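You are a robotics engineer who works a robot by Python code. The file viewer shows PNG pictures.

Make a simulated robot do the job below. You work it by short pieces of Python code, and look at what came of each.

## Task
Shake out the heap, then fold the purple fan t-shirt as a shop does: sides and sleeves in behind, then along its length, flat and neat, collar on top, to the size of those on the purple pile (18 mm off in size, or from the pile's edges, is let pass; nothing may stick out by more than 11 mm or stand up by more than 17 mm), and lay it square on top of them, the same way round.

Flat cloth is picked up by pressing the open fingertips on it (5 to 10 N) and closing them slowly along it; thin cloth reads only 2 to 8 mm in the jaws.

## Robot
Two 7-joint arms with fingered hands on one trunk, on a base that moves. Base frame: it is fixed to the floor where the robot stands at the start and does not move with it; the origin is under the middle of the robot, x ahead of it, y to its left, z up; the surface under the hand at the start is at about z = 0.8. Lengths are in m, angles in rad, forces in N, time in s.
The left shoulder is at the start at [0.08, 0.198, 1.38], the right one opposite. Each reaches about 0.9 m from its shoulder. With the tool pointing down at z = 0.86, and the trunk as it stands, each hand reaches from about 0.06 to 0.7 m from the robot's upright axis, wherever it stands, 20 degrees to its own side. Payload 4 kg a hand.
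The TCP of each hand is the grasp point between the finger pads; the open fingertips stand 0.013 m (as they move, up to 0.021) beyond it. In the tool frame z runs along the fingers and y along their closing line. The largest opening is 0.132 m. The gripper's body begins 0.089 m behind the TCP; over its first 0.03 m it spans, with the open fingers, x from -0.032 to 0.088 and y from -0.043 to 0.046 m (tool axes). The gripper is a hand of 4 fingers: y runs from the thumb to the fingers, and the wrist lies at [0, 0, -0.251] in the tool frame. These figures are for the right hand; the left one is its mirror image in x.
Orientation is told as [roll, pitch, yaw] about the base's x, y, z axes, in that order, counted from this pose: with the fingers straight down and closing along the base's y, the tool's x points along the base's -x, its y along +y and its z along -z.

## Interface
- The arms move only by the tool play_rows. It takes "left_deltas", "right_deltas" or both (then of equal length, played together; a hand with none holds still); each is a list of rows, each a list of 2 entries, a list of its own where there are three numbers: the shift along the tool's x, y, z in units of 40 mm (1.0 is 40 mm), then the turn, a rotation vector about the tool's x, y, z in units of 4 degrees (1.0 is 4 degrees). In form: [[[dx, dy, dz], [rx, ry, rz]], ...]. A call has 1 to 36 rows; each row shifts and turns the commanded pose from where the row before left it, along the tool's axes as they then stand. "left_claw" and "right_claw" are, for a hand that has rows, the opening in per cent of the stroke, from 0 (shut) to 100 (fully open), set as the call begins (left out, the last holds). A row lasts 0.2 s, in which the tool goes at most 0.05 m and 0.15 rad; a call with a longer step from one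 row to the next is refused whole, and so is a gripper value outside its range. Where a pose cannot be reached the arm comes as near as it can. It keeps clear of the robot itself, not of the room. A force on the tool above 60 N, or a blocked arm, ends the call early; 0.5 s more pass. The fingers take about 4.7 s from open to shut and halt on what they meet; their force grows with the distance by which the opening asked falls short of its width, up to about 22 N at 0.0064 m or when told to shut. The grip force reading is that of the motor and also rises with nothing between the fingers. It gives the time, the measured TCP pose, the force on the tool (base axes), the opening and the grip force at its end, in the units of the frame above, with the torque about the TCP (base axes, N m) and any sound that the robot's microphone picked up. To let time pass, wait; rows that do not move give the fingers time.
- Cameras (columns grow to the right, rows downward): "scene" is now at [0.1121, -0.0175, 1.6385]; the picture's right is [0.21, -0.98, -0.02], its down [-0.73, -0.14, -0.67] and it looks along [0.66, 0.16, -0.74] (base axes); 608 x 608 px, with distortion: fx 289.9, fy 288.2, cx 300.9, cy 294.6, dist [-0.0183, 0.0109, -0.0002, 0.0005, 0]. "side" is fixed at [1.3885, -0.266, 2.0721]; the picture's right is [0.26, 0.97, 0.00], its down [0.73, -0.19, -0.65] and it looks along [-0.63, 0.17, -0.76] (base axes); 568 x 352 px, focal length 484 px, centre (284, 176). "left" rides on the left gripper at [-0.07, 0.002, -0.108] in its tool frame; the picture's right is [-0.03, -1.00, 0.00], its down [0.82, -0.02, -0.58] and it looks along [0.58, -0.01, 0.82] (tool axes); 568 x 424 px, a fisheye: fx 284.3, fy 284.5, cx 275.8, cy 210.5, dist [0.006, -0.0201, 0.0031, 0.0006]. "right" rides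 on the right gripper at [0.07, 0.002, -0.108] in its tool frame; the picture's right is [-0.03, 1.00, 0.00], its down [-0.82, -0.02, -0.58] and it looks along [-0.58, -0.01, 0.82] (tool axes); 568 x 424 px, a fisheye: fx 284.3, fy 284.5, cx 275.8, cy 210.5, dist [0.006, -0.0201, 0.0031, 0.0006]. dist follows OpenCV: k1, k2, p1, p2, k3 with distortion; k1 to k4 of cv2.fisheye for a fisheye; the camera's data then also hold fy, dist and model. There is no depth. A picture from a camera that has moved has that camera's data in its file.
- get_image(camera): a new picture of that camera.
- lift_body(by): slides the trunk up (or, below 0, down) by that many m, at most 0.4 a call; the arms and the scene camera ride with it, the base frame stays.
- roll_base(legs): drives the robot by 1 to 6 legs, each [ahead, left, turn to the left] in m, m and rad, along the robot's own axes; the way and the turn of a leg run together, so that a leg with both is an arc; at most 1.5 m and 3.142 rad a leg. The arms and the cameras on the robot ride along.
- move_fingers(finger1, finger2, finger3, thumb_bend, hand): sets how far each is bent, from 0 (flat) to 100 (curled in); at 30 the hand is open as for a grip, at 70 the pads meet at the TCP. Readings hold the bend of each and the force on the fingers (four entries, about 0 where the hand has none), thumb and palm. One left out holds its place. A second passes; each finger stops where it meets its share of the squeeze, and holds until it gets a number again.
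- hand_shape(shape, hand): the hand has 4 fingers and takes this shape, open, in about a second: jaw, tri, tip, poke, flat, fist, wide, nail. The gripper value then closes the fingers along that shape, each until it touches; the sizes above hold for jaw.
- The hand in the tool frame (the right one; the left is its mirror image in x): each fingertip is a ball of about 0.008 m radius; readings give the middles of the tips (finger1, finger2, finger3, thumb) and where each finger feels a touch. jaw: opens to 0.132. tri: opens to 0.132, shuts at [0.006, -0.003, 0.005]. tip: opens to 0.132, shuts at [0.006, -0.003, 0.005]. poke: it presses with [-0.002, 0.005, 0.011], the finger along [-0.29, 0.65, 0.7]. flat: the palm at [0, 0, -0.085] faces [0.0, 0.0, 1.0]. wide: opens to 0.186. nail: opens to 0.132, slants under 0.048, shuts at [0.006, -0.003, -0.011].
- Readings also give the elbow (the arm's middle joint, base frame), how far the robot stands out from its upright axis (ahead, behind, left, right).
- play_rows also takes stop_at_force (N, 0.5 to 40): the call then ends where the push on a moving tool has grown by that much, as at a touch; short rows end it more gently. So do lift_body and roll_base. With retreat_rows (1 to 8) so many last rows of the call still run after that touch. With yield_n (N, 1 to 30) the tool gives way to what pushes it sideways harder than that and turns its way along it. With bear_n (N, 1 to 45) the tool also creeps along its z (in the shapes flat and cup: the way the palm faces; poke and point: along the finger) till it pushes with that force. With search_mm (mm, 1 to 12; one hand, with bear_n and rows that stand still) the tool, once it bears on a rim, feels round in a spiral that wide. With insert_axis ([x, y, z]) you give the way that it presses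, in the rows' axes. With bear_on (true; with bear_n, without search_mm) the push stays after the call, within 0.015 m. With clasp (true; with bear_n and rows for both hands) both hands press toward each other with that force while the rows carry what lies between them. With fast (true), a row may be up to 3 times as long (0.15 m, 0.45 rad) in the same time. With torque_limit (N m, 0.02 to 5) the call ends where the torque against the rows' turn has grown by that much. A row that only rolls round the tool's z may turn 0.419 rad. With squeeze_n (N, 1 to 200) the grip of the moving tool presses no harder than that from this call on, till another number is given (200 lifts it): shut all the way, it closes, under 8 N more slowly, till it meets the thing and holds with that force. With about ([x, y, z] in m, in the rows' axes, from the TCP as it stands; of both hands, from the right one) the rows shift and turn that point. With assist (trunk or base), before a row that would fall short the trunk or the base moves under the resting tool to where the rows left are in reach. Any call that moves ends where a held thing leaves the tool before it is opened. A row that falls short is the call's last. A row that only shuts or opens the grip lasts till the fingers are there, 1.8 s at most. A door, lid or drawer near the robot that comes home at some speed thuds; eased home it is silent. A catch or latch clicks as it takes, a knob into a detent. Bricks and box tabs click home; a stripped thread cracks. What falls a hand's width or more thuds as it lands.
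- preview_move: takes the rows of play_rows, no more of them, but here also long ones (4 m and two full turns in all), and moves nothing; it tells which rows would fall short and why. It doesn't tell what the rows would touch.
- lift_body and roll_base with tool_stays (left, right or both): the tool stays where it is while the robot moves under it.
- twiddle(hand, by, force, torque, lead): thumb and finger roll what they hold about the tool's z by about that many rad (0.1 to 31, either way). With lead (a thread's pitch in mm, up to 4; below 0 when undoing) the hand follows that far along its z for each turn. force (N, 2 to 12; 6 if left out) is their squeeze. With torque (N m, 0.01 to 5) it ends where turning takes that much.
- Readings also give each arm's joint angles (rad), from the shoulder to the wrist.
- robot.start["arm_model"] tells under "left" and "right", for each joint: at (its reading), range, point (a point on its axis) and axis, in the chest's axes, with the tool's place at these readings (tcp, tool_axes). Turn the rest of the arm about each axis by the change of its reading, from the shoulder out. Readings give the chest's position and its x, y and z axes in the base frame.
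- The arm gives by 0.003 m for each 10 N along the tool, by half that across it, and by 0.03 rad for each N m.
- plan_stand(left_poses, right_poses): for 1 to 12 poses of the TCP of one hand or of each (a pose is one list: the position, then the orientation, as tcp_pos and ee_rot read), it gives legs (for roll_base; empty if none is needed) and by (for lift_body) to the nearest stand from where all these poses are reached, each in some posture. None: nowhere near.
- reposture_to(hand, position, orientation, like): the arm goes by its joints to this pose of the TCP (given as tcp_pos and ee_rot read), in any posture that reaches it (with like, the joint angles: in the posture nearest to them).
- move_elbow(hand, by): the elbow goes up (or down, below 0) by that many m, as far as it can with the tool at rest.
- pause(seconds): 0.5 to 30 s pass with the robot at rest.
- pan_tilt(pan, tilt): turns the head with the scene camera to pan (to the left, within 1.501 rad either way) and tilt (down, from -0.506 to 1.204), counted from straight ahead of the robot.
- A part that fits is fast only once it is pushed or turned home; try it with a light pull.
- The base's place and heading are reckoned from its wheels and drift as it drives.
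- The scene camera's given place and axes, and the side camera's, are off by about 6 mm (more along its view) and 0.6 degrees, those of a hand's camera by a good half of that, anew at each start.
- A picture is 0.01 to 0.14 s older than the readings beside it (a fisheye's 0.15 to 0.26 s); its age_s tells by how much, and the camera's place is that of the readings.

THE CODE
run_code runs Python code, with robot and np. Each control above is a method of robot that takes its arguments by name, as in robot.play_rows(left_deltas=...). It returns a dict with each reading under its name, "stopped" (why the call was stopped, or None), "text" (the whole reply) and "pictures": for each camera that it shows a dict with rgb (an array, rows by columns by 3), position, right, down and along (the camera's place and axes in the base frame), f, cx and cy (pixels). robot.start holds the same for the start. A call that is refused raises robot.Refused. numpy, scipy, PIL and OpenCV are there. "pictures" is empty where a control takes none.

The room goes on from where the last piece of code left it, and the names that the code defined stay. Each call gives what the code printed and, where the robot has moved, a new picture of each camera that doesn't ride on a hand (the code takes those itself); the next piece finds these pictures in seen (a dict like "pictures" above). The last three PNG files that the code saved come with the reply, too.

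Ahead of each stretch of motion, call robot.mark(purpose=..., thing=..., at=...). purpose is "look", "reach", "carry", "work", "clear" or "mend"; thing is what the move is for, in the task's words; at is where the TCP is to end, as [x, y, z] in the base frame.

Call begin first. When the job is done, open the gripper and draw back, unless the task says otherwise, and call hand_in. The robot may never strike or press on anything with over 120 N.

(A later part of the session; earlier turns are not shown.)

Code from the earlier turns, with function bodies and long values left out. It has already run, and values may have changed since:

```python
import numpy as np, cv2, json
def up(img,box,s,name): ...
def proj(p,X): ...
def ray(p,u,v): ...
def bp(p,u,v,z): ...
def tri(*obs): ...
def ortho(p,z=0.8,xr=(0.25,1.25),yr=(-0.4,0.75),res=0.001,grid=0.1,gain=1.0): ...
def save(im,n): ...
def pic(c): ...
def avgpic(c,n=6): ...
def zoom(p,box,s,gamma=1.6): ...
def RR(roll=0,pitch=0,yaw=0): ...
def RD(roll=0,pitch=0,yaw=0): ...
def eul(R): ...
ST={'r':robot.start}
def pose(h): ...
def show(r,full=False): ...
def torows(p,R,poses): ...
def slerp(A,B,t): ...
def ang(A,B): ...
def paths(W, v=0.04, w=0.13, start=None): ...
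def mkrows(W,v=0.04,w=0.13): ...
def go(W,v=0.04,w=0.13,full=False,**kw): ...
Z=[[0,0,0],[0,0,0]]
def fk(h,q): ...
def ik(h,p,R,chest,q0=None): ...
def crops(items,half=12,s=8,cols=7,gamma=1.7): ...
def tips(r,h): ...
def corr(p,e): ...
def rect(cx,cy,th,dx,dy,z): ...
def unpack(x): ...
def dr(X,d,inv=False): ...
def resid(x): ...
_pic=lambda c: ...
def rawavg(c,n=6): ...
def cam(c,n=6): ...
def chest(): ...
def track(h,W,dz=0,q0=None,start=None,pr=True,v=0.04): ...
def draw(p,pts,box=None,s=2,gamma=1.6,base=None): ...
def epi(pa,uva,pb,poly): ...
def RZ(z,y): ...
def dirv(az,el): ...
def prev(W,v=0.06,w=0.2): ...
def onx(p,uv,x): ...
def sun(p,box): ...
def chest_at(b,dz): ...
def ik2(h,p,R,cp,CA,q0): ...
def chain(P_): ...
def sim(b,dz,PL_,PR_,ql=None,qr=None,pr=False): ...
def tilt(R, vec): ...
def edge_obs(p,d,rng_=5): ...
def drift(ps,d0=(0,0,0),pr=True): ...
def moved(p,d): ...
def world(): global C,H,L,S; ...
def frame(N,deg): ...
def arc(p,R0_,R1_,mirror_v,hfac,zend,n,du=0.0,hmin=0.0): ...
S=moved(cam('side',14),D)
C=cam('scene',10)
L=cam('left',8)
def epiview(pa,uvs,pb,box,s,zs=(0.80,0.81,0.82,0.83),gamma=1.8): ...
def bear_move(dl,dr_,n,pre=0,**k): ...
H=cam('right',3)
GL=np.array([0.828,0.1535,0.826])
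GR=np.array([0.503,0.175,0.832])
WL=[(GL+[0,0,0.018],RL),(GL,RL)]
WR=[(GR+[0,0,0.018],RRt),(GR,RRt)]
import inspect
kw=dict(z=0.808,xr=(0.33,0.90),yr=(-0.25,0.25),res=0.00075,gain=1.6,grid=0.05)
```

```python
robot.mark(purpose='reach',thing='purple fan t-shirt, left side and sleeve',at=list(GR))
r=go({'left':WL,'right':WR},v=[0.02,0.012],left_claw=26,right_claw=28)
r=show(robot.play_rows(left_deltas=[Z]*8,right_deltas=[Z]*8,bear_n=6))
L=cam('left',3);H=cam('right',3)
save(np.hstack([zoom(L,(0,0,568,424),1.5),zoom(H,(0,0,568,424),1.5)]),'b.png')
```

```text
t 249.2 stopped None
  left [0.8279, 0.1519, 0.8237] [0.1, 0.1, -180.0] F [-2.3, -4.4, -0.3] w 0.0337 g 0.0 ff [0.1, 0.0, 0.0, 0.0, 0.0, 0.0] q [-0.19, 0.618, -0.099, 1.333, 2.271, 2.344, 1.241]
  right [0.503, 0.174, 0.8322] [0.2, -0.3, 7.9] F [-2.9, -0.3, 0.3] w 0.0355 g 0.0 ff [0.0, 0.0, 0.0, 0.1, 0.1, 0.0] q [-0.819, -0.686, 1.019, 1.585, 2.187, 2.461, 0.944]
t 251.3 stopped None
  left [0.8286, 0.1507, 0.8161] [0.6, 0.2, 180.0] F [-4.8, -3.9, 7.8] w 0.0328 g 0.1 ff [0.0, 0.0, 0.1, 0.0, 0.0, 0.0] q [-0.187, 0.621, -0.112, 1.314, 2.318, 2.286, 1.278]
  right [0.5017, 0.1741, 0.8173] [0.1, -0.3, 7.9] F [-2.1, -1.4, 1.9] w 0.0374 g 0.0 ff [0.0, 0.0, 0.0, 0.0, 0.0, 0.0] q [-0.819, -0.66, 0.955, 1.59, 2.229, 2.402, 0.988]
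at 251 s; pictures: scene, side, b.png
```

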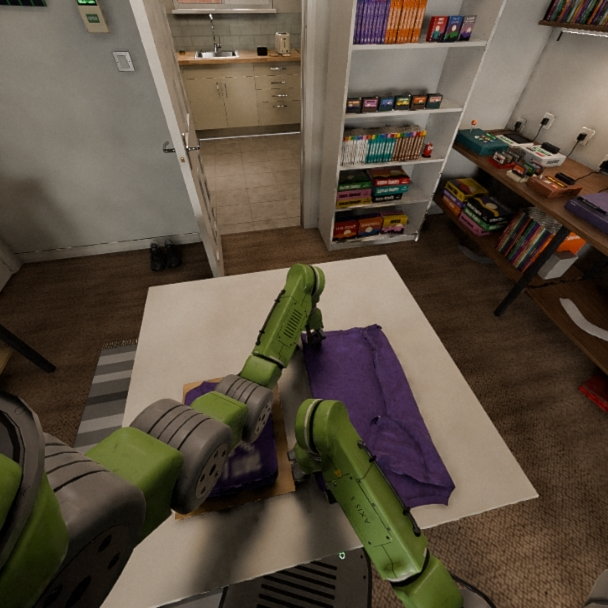

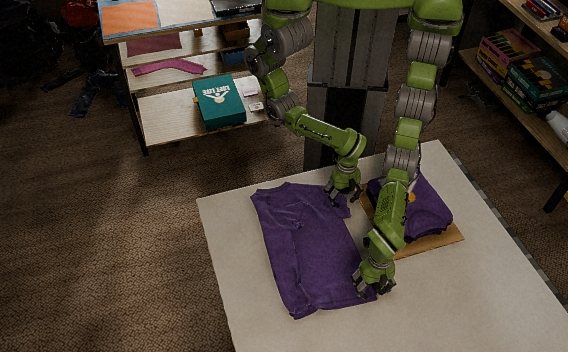

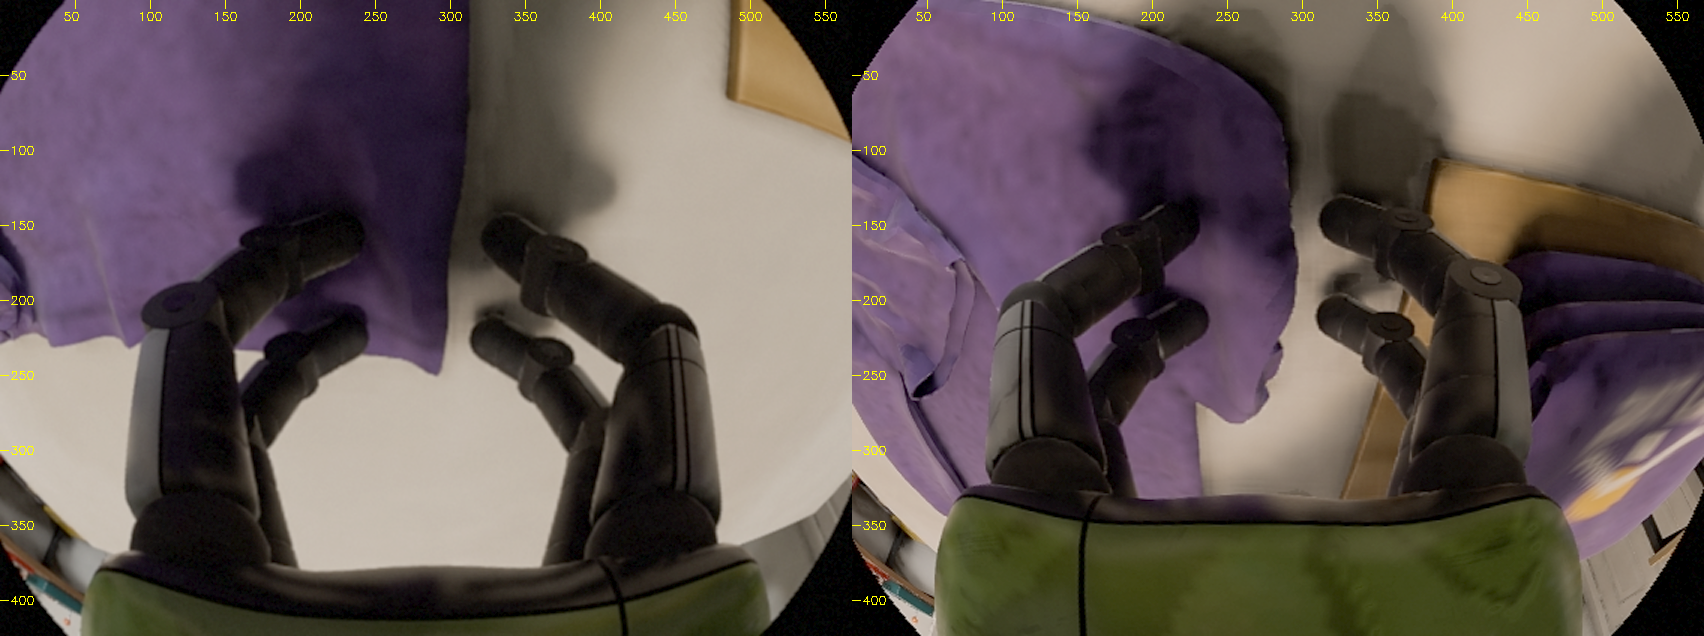

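```python
r=show(robot.play_rows(left_deltas=[Z]*4,right_deltas=[Z]*4,bear_n=6))
r=show(robot.play_rows(left_deltas=[Z]*8,right_deltas=[Z]*8,bear_n=6,left_claw=0,right_claw=0))
world()
save(np.hstack([zoom(L,(0,0,568,424),1.5),zoom(H,(0,0,568,424),1.5)]),'b.png')
save(np.hstack([ortho(C,**kw),ortho(S,**kw)]),'a.png')
```

```text
t 252.5 stopped None
  left [0.8288, 0.1518, 0.8163] [0.5, 0.3, 180.0] F [-3.3, -3.3, 5.8] w 0.0335 g 0.2 ff [0.1, 0.0, 0.0, 0.0, 0.1, 0.0] q [-0.187, 0.62, -0.11, 1.316, 2.313, 2.29, 1.274]
  right [0.5021, 0.1743, 0.8166] [-0.1, -0.3, 7.9] F [-2.6, -2.3, 5.2] w 0.0362 g 0.1 ff [0.0, 0.0, 0.1, 0.0, 0.0, 0.0] q [-0.822, -0.658, 0.953, 1.588, 2.227, 2.4, 0.991]
t 256.3 stopped None
  left [0.829, 0.1511, 0.8163] [0.3, 0.5, 180.0] F [-3.5, -2.9, 6.3] w 0.0 g 21.8 ff [0.0, 0.0, 0.0, 0.0, 0.0, 0.1] q [-0.188, 0.62, -0.11, 1.318, 2.309, 2.288, 1.278]
  right [0.5022, 0.1741, 0.8168] [0.1, -0.3, 7.9] F [-2.6, -1.9, 5.5] w 0.0007 g 21.9 ff [0.0, 0.1, 0.0, 0.1, 0.1, 0.0] q [-0.819, -0.658, 0.953, 1.59, 2.231, 2.402, 0.988]
at 256 s; pictures: scene, side, b.png, a.png
```

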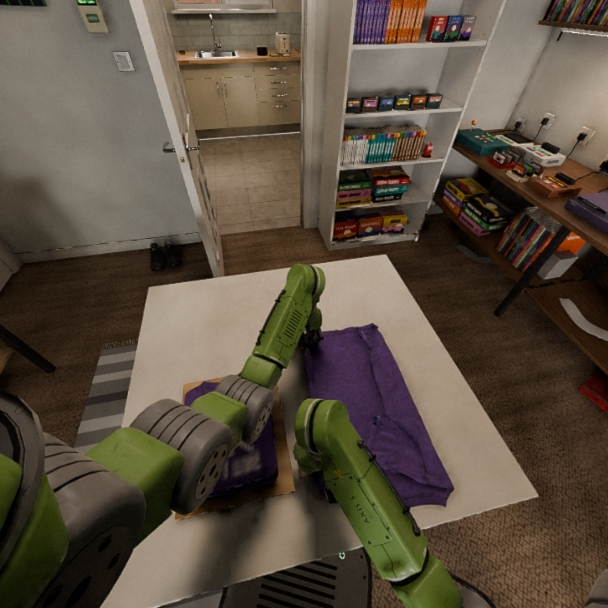

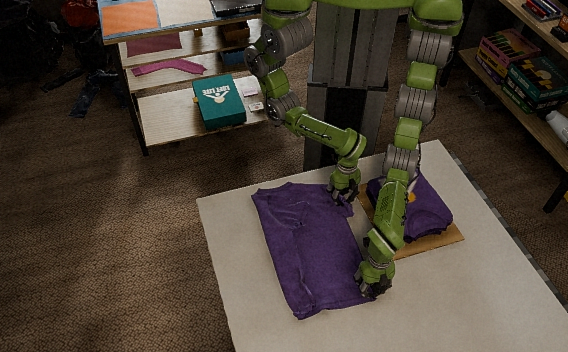

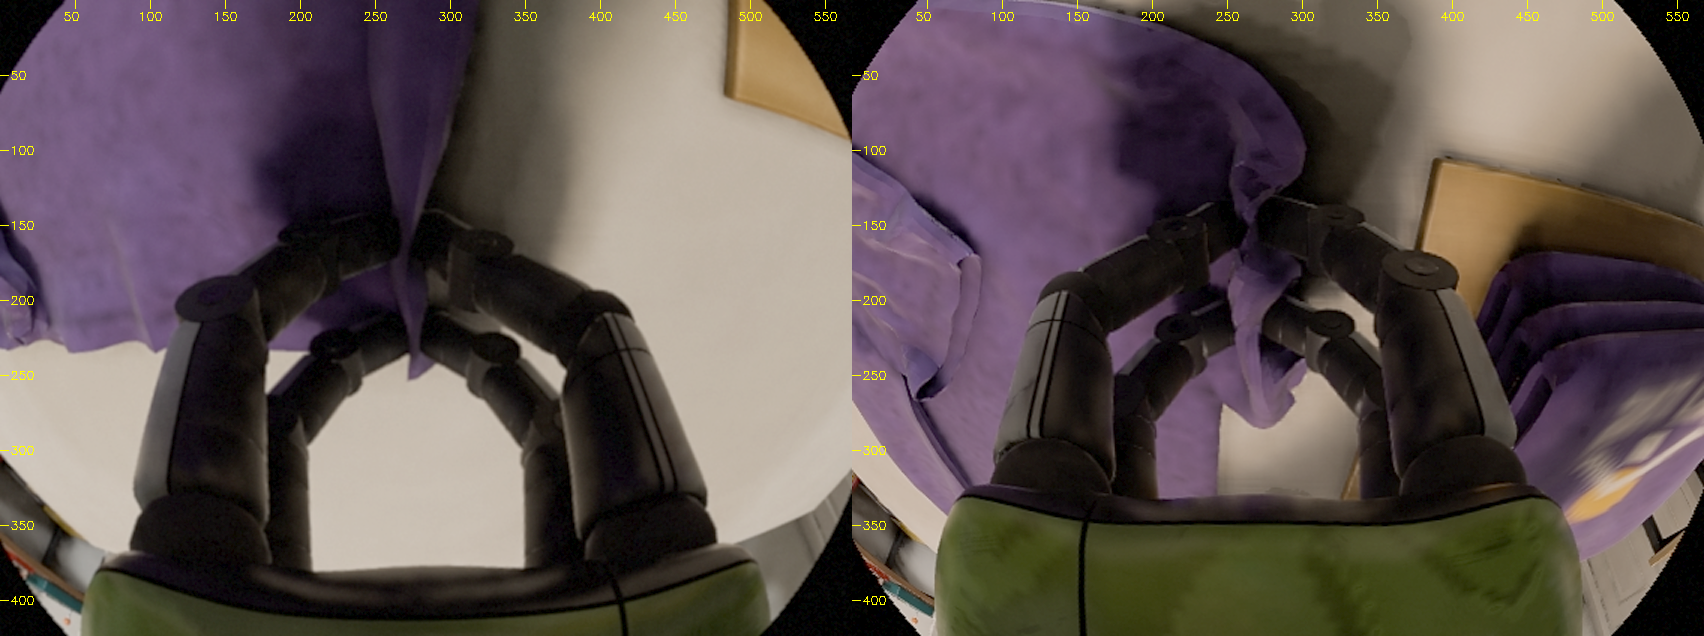

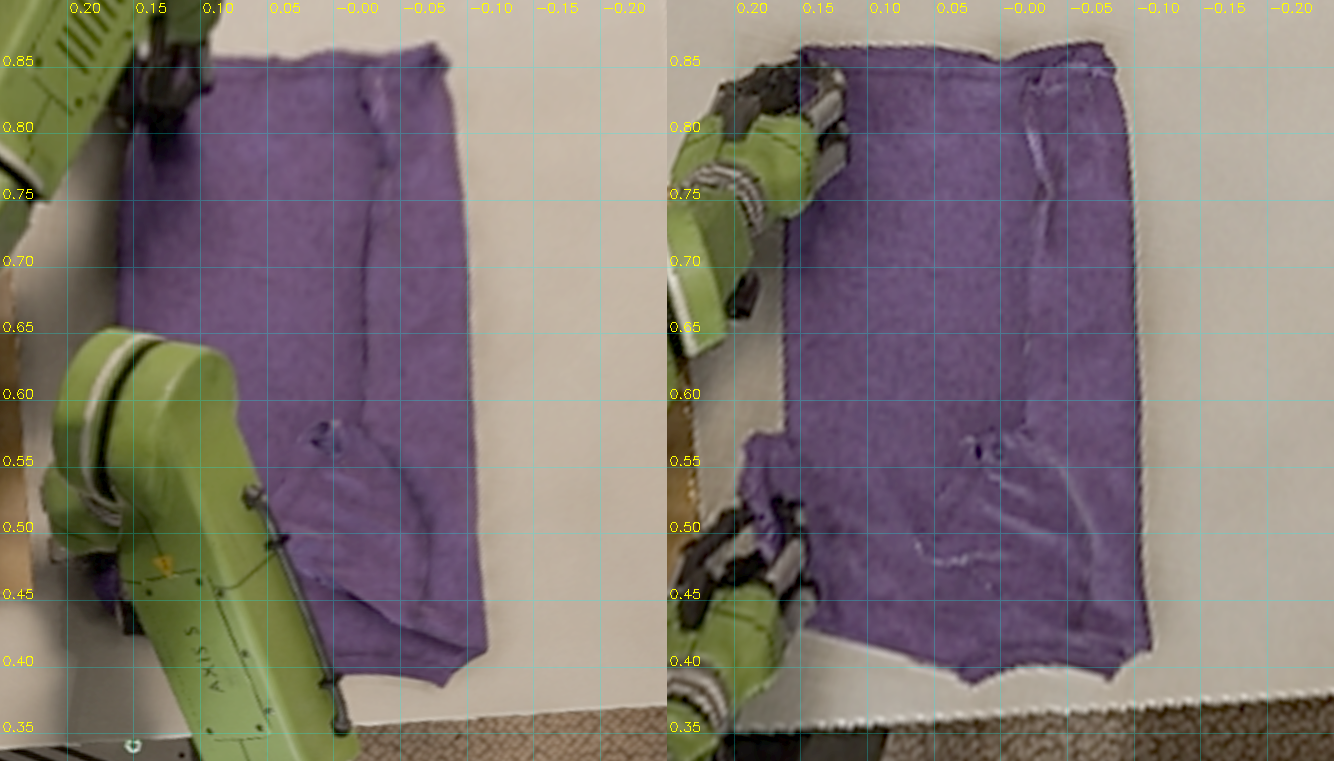

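```python
N,U,V=frame((0.385,0.0),0.0)
pl,Rl=pose('left');pr,Rr=pose('right')
RLe=tilt(RD(0,0,180),[20,22]); RRe=tilt(RD(0,0,4),[-10,28])
AL=arc(pl,Rl,RLe,0.1045,0.75,0.828,22)
AR=arc(pr,Rr,RRe,0.094,0.70,0.834,22,du=0.0)
print(AL[-1][0],AR[-1][0])
rowsL=torows(pl,Rl,AL);rowsR=torows(pr,Rr,AR)
r=robot.preview_move(left_deltas=rowsL,right_deltas=rowsR);print(r['text'])
```

```text
[0.829  0.0579 0.828 ] [0.5022 0.0139 0.834 ]
every row is in reach
left fingertips at the last pose, as now bent (base frame): [[0.814, 0.05, 0.809], [0.847, 0.051, 0.822], [0.847, 0.066, 0.827], [0.813, 0.065, 0.814]]
right fingertips at the last pose, as now bent (base frame): [[0.484, 0.019, 0.832], [0.519, 0.024, 0.827], [0.52, 0.01, 0.821], [0.484, 0.005, 0.825]]
at 256 s; pictures: scene, side
```

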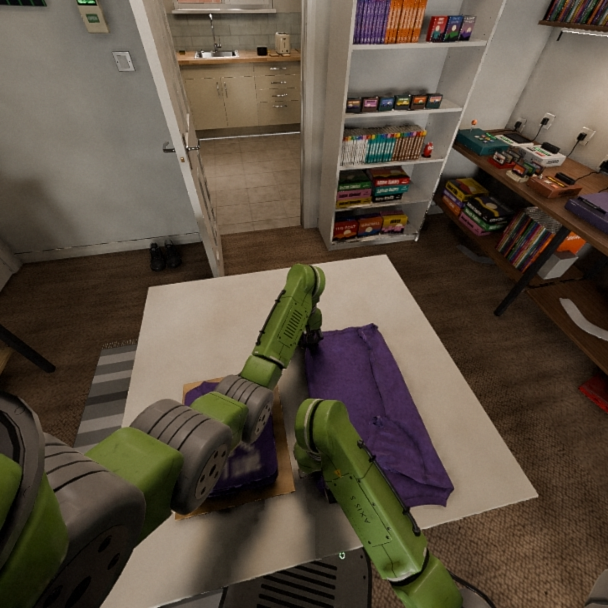

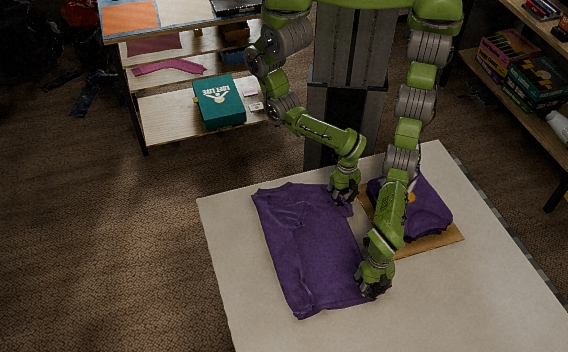

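```python
for tl in ([0,22],[6,24],[12,24],[16,26]):
    RLe=tilt(RD(0,0,180),tl)
    AL=arc(pl,Rl,RLe,0.1045,0.75,0.834,22)
    AR=arc(pr,Rr,RRe,0.094,0.70,0.838,22,du=0.0)
    rowsL=torows(pl,Rl,AL);rowsR=torows(pr,Rr,AR)
    r=robot.preview_move(left_deltas=rowsL,right_deltas=rowsR);print(tl,r['text'][:600])
```

```text
[0, 22] left hand would fall short: row 19, 20, 21, 22 (row 19: the arm is stretched; short by 0.004 m and 0.017 rad; the last pose is in reach with the trunk moved by -0.1 m; with assist the robot looks for a place from which the rows are in reach)
left fingertips at the last pose, as now bent (base frame): [[0.81, 0.048, 0.821], [0.846, 0.052, 0.822], [0.846, 0.067, 0.827], [0.81, 0.064, 0.826]]
right fingertips at the last pose, as now bent (base frame): [[0.484, 0.02, 0.835], [0.519, 0.024, 0.831], [0.52, 0.01, 0.824], [0.484, 0.005, 0.829]]
[6, 24] left hand would fall short: row 20, 21, 22 (row 20: the arm is stretched; short by 0.005 m and 0.017 rad; the last pose is in reach with the trunk moved by -0.05 m; with assist the robot looks for a place from which the rows are in reach)
left fingertips at the last pose, as now bent (base frame): [[0.811, 0.049, 0.818], [0.847, 0.052, 0.824], [0.846, 0.067, 0.829], [0.811, 0.064, 0.824]]
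right fingertips at the last pose, as now bent (base frame): [[0.484, 0.02, 0.835], [0.519, 0.024, 0.831], [0.52, 0.01, 0.824], [0.484, 0.005, 0.829]]
[12, 24] every row is in reach
left fingertips at the last pose, as now bent (base frame): [[0.812, 0.05, 0.817], [0.847, 0.052, 0.825], [0.847, 0.067, 0.831], [0.812, 0.065, 0.822]]
right fingertips at the last pose, as now bent (base frame): [[0.484, 0.02, 0.835], [0.519, 0.024, 0.831], [0.52, 0.01, 0.824], [0.484, 0.005, 0.829]]
[16, 26] every row is in reach
left fingertips at the last pose, as now bent (base frame): [[0.813, 0.05, 0.816], [0.847, 0.051, 0.827], [0.847, 0.066, 0.833], [0.812, 0.065, 0.822]]
right fingertips at the last pose, as now bent (base frame): [[0.484, 0.02, 0.835], [0.519, 0.024, 0.831], [0.52, 0.01, 0.824], [0.484, 0.005, 0.829]]
at 256 s; pictures: scene, side
```

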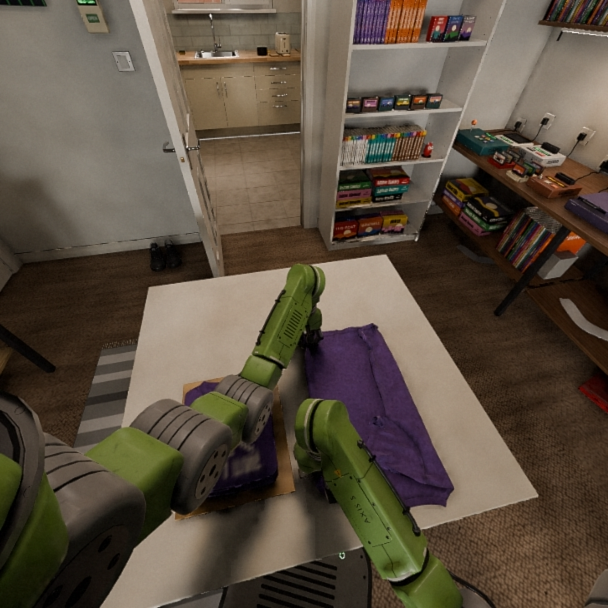

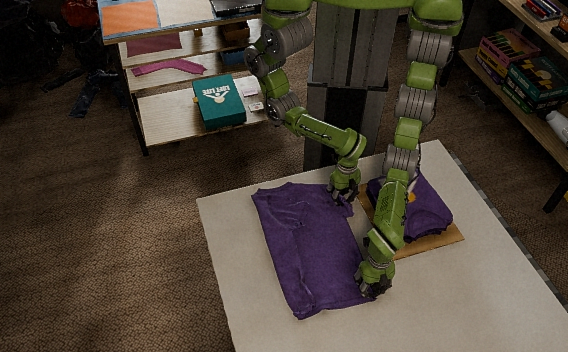

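```python
RLe=tilt(RD(0,0,180),[15,24])
AL=arc(pl,Rl,RLe,0.1045,0.75,0.835,22)
AR=arc(pr,Rr,RRe,0.094,0.70,0.838,22,du=0.0)
rowsL=torows(pl,Rl,AL);rowsR=torows(pr,Rr,AR)
robot.mark(purpose='work',thing='purple fan t-shirt: fold the left side and sleeve in',at=list(AR[-1][0]))
r=show(robot.play_rows(left_deltas=rowsL,right_deltas=rowsR))
world()
save(np.hstack([zoom(L,(0,0,568,424),1.5),zoom(H,(0,0,568,424),1.5)]),'b.png')
save(np.hstack([ortho(C,**kw),ortho(S,**kw)]),'a.png')
```

```text
t 261.2 stopped None
  left [0.8278, 0.0576, 0.8311] [-24.6, 13.9, 176.9] F [-2.1, -3.5, -0.9] w 0.0 g 22.5 ff [0.0, 0.0, 0.1, 0.0, 0.1, 0.0] q [-0.527, 1.098, -0.241, 0.574, 2.044, 1.957, 1.836]
  right [0.5026, 0.0124, 0.8353] [28.7, 7.7, 6.0] F [-2.7, -3.9, -0.9] w 0.0007 g 22.4 ff [0.0, 0.0, 0.0, 0.0, 0.0, 0.1] q [0.119, -0.724, 1.41, 0.991, 2.32, 2.77, -0.068]
at 265 s; pictures: scene, side, b.png, a.png
```

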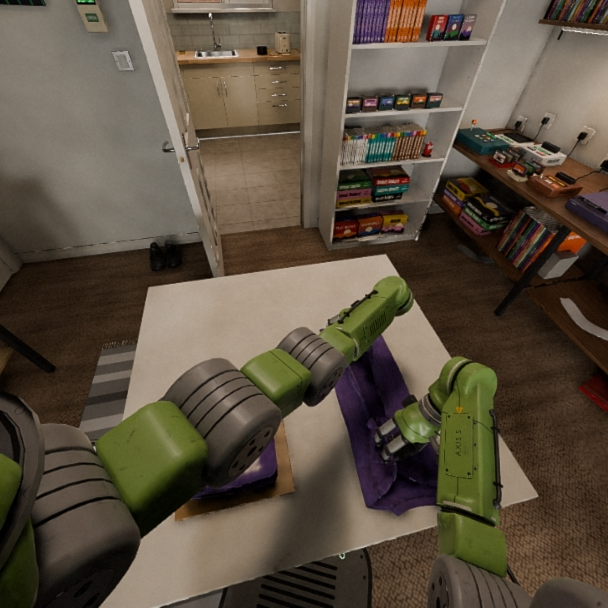

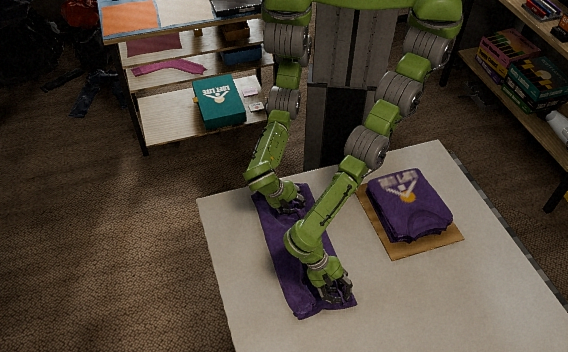

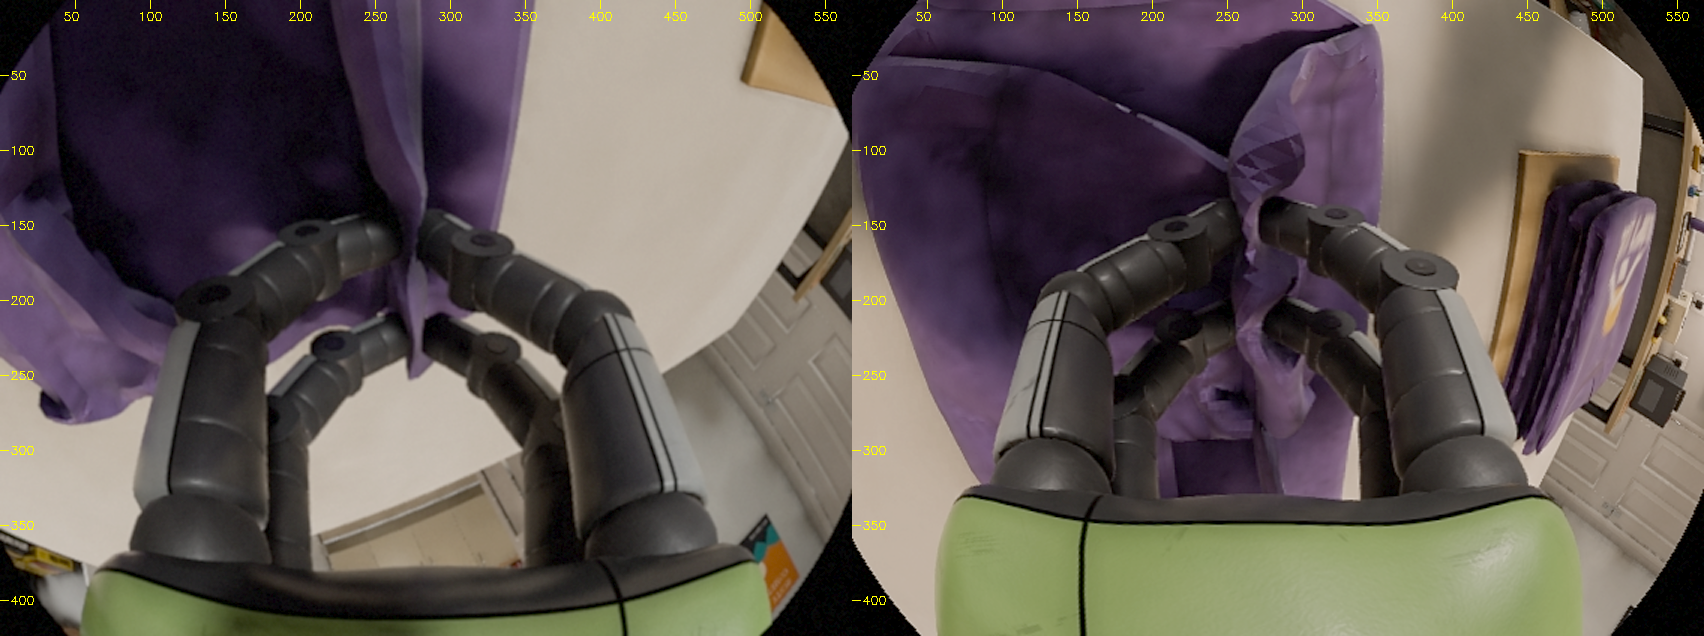

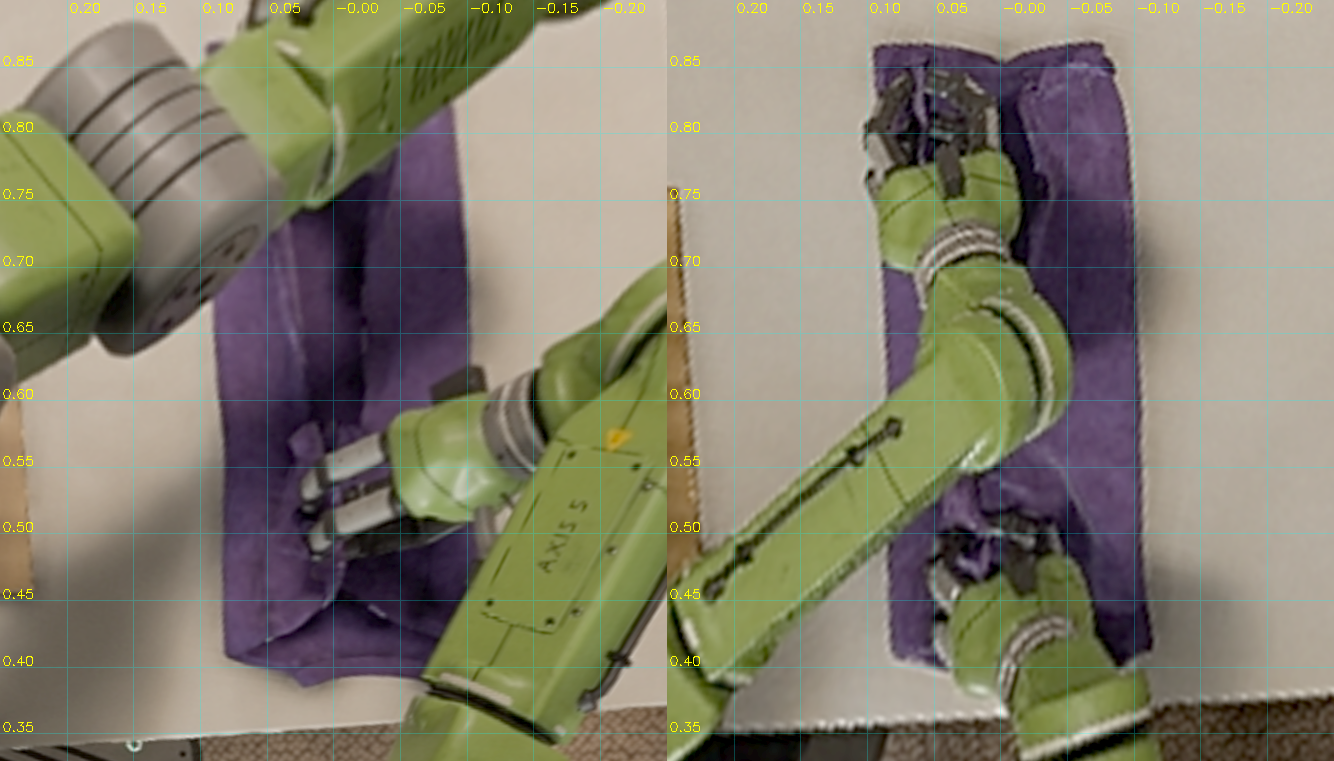

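```python
pl,Rl=pose('left');pr,Rr=pose('right')
P1L=[(pl+np.array([0,-0.001,-0.001])*k/3,Rl) for k in range(1,4)]
P1R=[(pr+np.array([0,-0.010,-0.002])*k/3,Rr) for k in range(1,4)]
P2L=[(P1L[-1][0]+np.array([0,-0.003,0.008])*k/7,Rl) for k in range(1,8)]
P2R=[(P1R[-1][0]+np.array([0.0,-0.002,0.009])*k/7,Rr) for k in range(1,8)]
RL3=tilt(RD(0,0,180),[12,8]);RR3=tilt(RD(0,0,4),[-5,10])
def seg(a,b,n,ease=1.0):
    return [(a[0]+(np.array(b[0])-a[0])*k/n,slerp(a[1],b[1],(k/n)**ease)) for k in range(1,n+1)]
P3L=seg(P2L[-1],(P2L[-1][0]+[-0.012,-0.012,0.055],RL3),6,1.6)
P3R=seg(P2R[-1],(P2R[-1][0]+[0.01,-0.012,0.055],RR3),6,1.3)
r=robot.preview_move(left_deltas=torows(pl,Rl,P1L+P2L+P3L),right_deltas=torows(pr,Rr,P1R+P2R+P3R));print(r['text'])
```

```text
right hand would fall short: row 2, 3 (row 2: the arm would meet the robot's body; short by 0.003 m and 0.0 rad; another posture of the arm reaches the last pose; with assist the robot looks for a place from which the rows are in reach)
left fingertips at the last pose, as now bent (base frame): [[0.8, 0.031, 0.884], [0.835, 0.034, 0.891], [0.835, 0.05, 0.892], [0.8, 0.047, 0.884]]
right fingertips at the last pose, as now bent (base frame): [[0.494, -0.005, 0.895], [0.53, -0.001, 0.892], [0.531, -0.017, 0.89], [0.495, -0.02, 0.893]]
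at 265 s; pictures: scene, side
```

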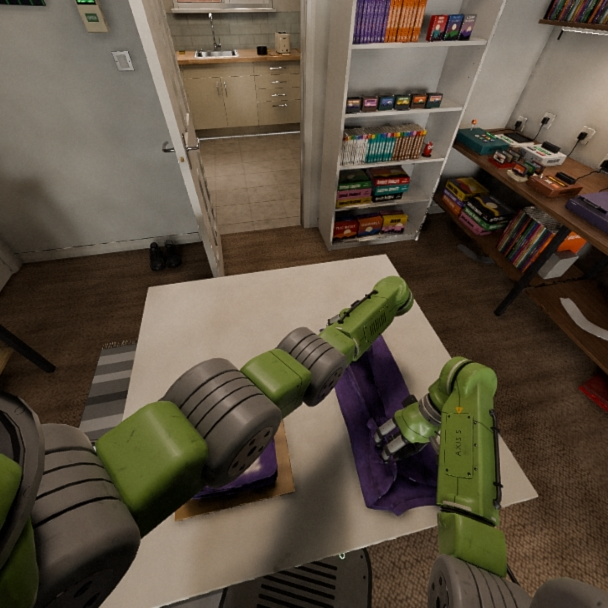

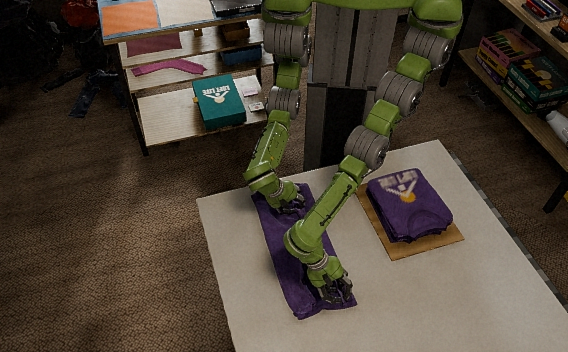

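```python
RR2=tilt(RD(0,0,4),[-11,23])
P1R=seg((pr,Rr),(pr+[0,-0.009,-0.002],RR2),3)
P2R=[(P1R[-1][0]+np.array([0.0,-0.002,0.009])*k/7,RR2) for k in range(1,8)]
P3R=seg(P2R[-1],(P2R[-1][0]+[0.01,-0.012,0.055],RR3),6,1.0)
rl=torows(pl,Rl,P1L+P2L+P3L);rr=torows(pr,Rr,P1R+P2R+P3R)
r=robot.preview_move(left_deltas=rl,right_deltas=rr);print(r['text'][:300])
if 'every row' in r['text']:
    show(robot.play_rows(left_deltas=rl[:3],right_deltas=rr[:3]))
    robot.mark(purpose='clear',thing='purple fan t-shirt, left side',at=list(P3R[-1][0]))
    show(robot.play_rows(left_deltas=rl[3:],right_deltas=rr[3:],left_claw=26,right_claw=30))
    world()
    save(np.hstack([zoom(L,(0,0,568,424),1.5),zoom(H,(0,0,568,424),1.5)]),'b.png')
    save(np.hstack([ortho(C,**kw),ortho(S,**kw)]),'a.png')
```

```text
every row is in reach
left fingertips at the last pose, as now bent (base frame): [[0.8, 0.031, 0.884], [0.835, 0.034, 0.891], [0.835, 0.05, 0.892], [0.8, 0.047, 0.884]]
right fingertips at the last pose, as now bent (base frame): [[0.494, -0.004, 0.894], [0.53, 0.0, 0.892], [0.531, -0.016, 0.89], [
t 266.8 stopped None
  left [0.8277, 0.057, 0.8297] [-24.5, 13.8, 176.9] F [-1.9, -5.2, -0.5] w 0.0 g 22.2 ff [0.0, 0.1, 0.1, 0.0, 0.0, 0.1] q [-0.529, 1.108, -0.243, 0.553, 2.054, 1.939, 1.85]
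  right [0.5025, 0.0052, 0.8332] [24.2, 9.2, 5.8] F [-1.9, -3.8, -0.4] w 0.0007 g 21.9 ff [0.0, 0.1, 0.1, 0.0, 0.0, 0.0] q [0.084, -0.728, 1.41, 1.012, 2.267, 2.745, -0.03]
t 270.2 stopped None
  left [0.8158, 0.0415, 0.8932] [-8.3, 12.1, 178.8] F [-2.1, -4.4, -2.4] w 0.0338 g 0.1 ff [0.0, 0.0, 0.0, 0.0, 0.0, 0.1] q [-0.476, 0.778, -0.047, 1.178, 1.997, 2.358, 1.433]
  right [0.514, -0.0087, 0.8983] [10.3, 4.3, 4.4] F [-1.5, -3.0, -0.9] w 0.04 g 0.0 ff [0.1, 0.0, 0.1, 0.0, 0.1, 0.0] q [-0.023, -0.915, 1.599, 1.215, 2.091, 2.758, 0.031]
at 270 s; pictures: scene, side, b.png, a.png
```

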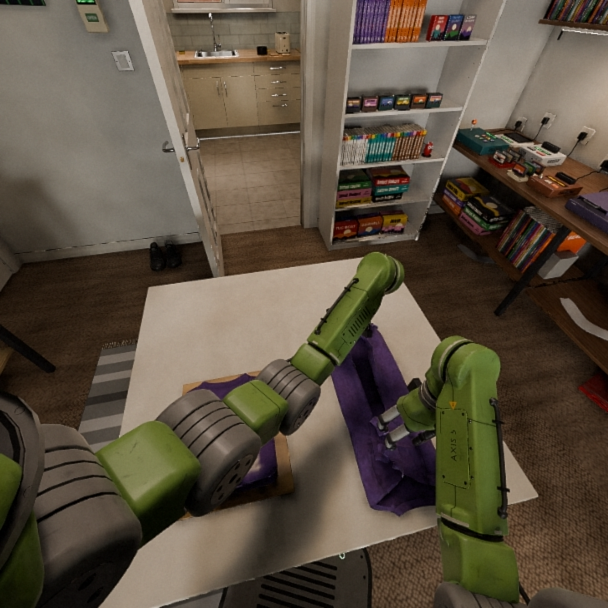

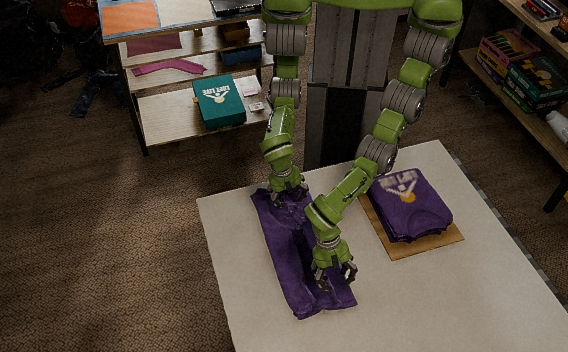

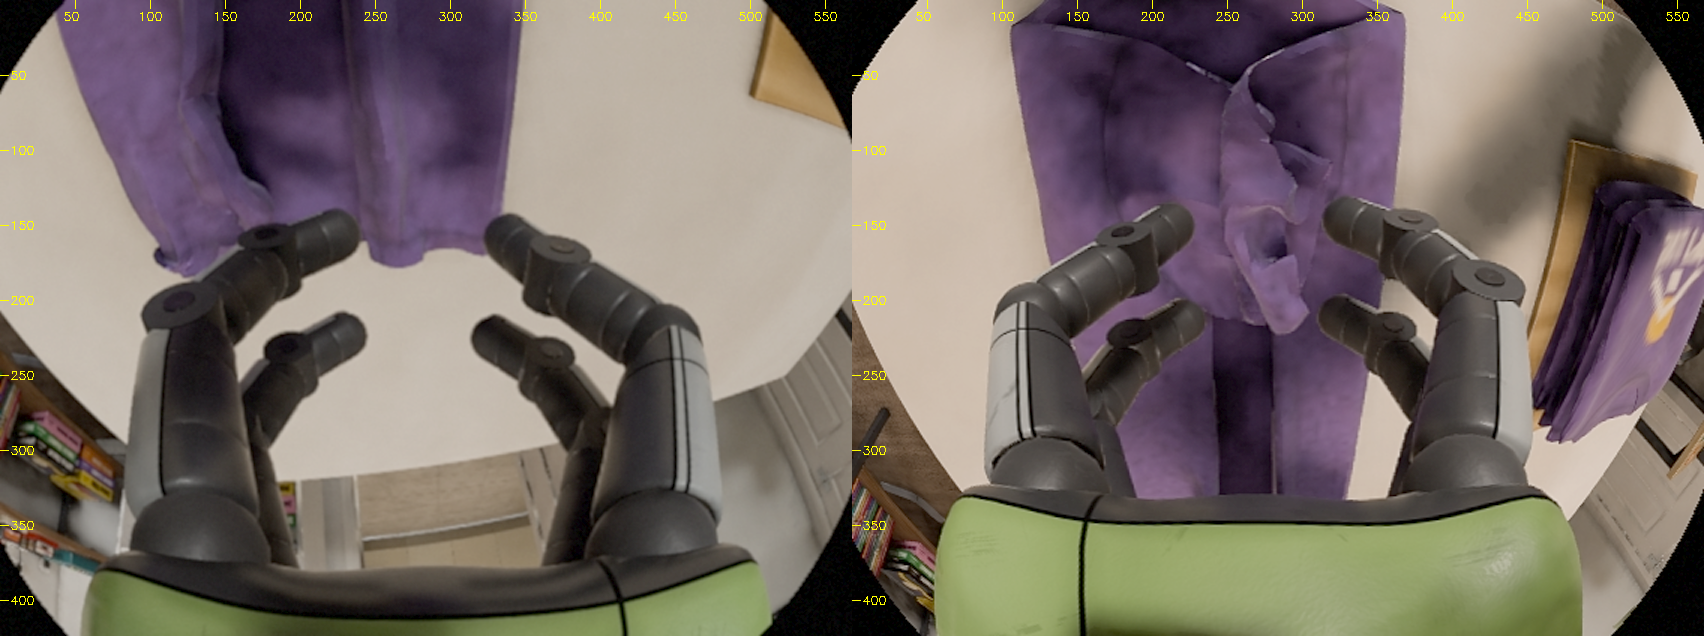

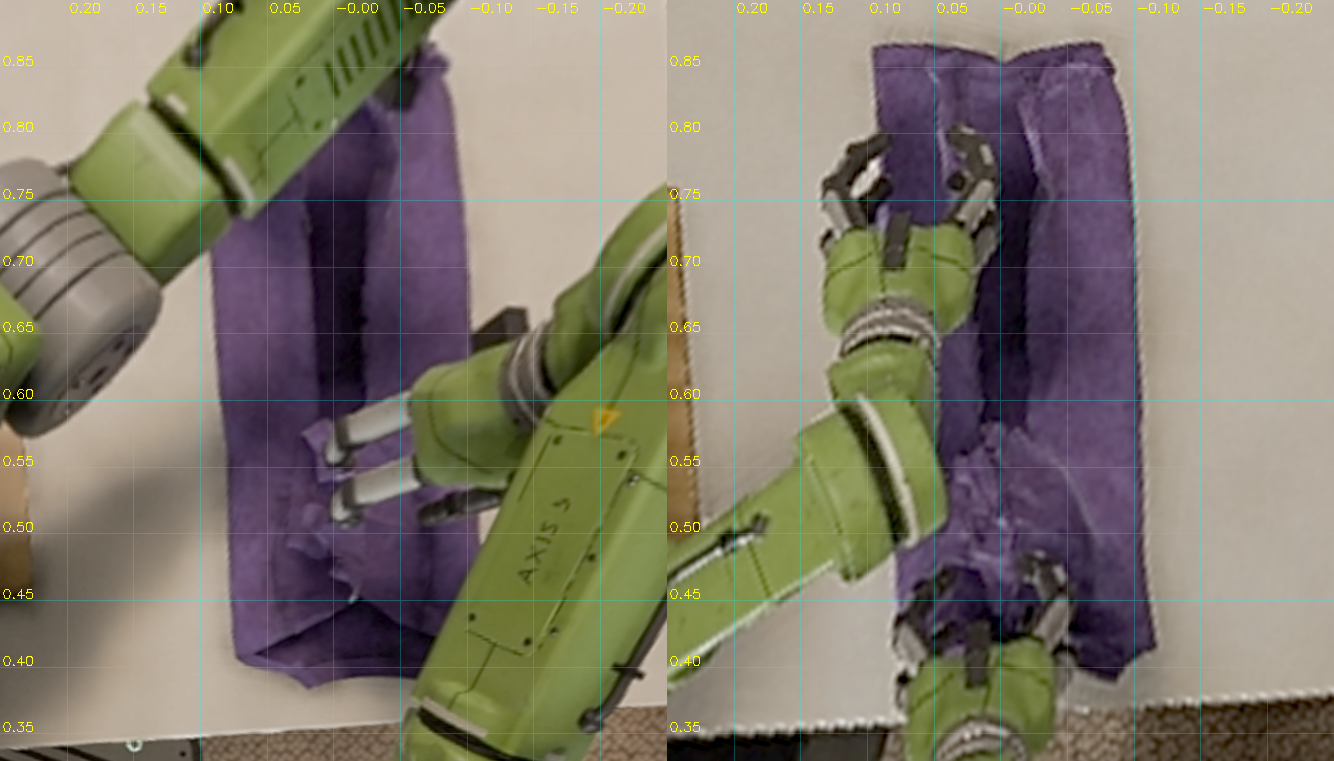

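```python
H=cam('right',8);L=cam('left',8);C=cam('scene',8)
save(zoom(H,(190,20,370,240),4.5),'a.png')
save(zoom(L,(60,0,380,200),3.5),'b.png')
save(np.hstack([zoom(C,(340,390,450,520),6),cv2.resize(zoom(S,(240,170,340,260),7),(866,780))]),'c.png')
```

```text
at 270 s; pictures: a.png, b.png, c.png
```

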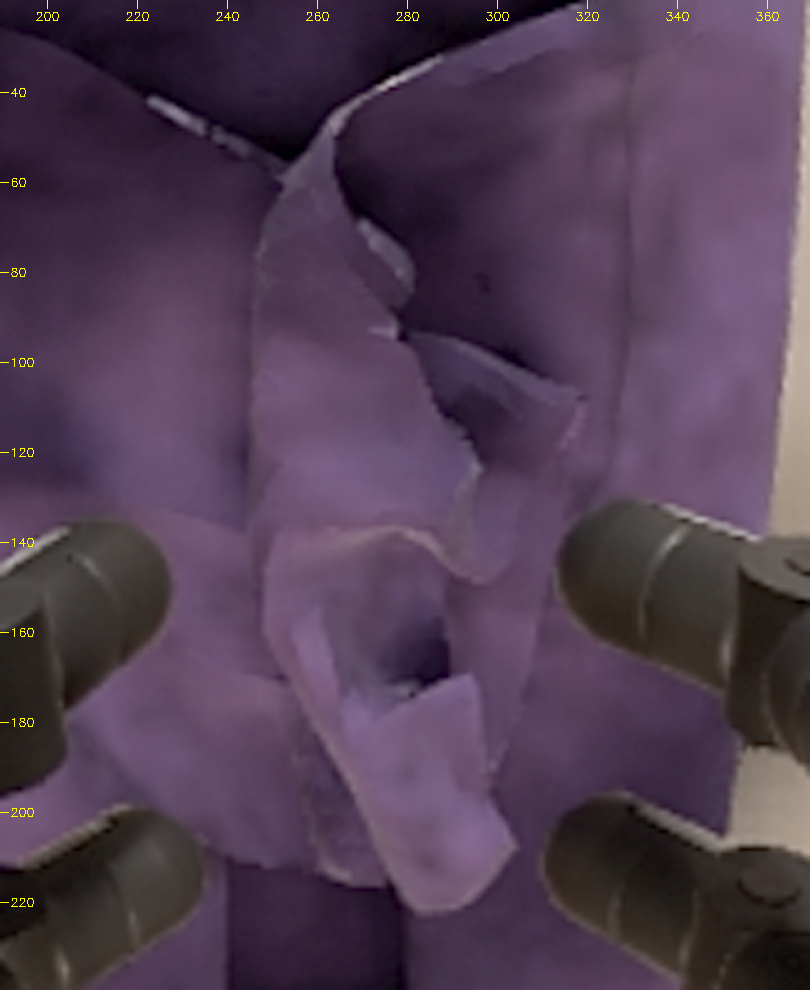

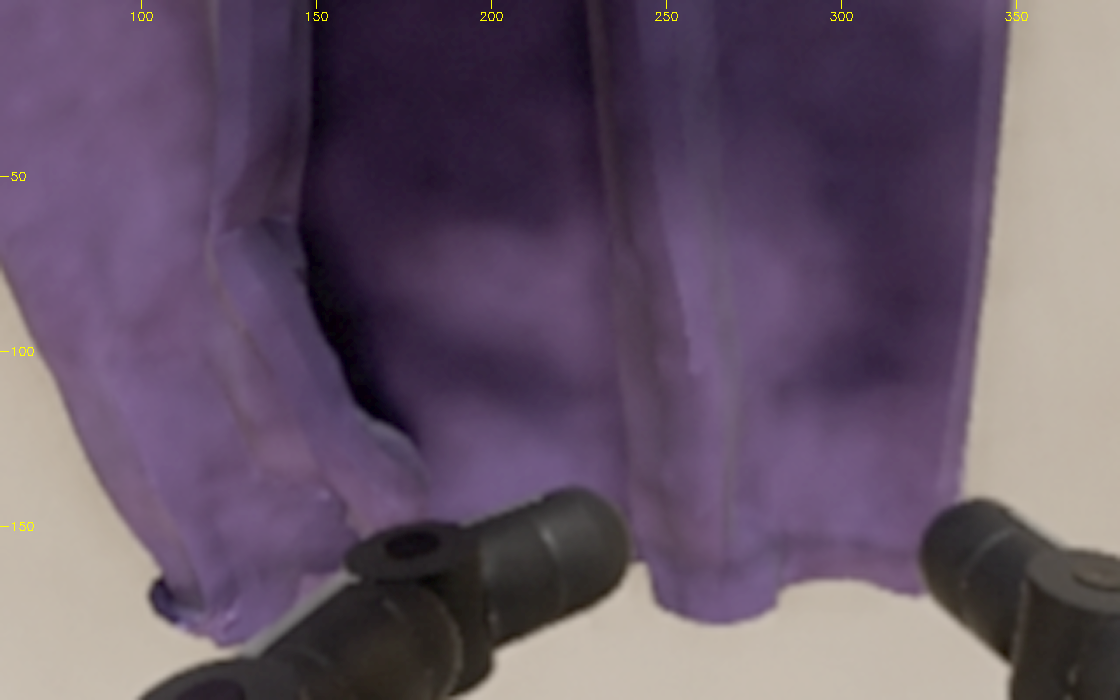

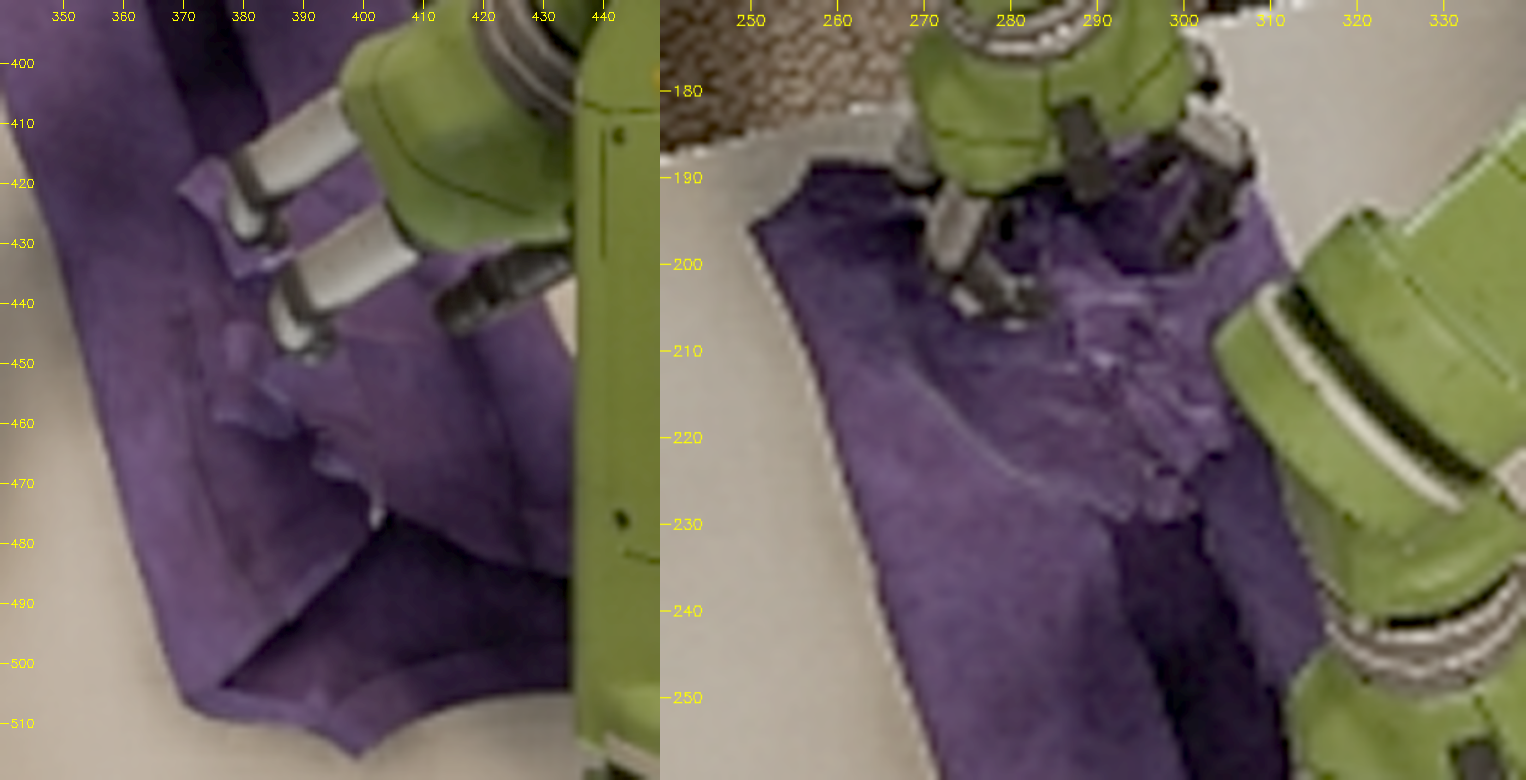

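```python
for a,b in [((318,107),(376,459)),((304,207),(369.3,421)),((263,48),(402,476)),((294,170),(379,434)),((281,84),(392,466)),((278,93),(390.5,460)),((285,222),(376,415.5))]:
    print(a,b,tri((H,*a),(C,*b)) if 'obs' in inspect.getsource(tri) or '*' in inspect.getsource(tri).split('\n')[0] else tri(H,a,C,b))
```

```text
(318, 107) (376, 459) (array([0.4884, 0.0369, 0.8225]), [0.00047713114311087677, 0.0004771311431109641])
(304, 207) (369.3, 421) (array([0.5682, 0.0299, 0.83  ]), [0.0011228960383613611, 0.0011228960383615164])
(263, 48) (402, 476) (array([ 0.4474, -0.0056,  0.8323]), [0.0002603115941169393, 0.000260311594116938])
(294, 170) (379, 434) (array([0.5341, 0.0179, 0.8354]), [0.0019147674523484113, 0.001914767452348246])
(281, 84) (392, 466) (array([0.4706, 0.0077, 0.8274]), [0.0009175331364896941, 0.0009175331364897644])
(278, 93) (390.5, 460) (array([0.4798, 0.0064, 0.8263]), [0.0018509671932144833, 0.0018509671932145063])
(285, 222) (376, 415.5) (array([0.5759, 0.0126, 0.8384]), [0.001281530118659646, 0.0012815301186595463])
at 270 s; pictures: none, as the robot has not moved
```

```python
ims=[]
for z in (0.808,0.814,0.820):
    k2=dict(z=z,xr=(0.38,0.62),yr=(-0.13,0.11),res=0.0005,gain=1.7,grid=0.02)
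    ims.append(np.vstack([ortho(H,**k2),ortho(C,**k2)]))
save(np.hstack(ims),'a.png')
for z in (0.806,0.81,0.814,0.818,0.822):
    print(z,[ (bp(H,u,v,z).round(4).tolist(),proj(C,bp(H,u,v,z)).round(1).tolist()) for u,v in [(329.5,60),(328,100)]])
```

```text
0.806 [([0.4525, 0.0492, 0.806], [374.3, 479.9]), ([0.4847, 0.0505, 0.806], [369.4, 463.7])]
0.81 [([0.4525, 0.0477, 0.81], [375.3, 479.5]), ([0.4842, 0.049, 0.81], [370.4, 463.5])]
0.814 [([0.4525, 0.0462, 0.814], [376.3, 479.0]), ([0.4836, 0.0475, 0.814], [371.5, 463.3])]
0.818 [([0.4525, 0.0447, 0.818], [377.4, 478.5]), ([0.483, 0.0459, 0.818], [372.6, 463.0])]
0.822 [([0.4525, 0.0432, 0.822], [378.4, 478.0]), ([0.4824, 0.0444, 0.822], [373.6, 462.8])]
at 270 s; pictures: a.png
```

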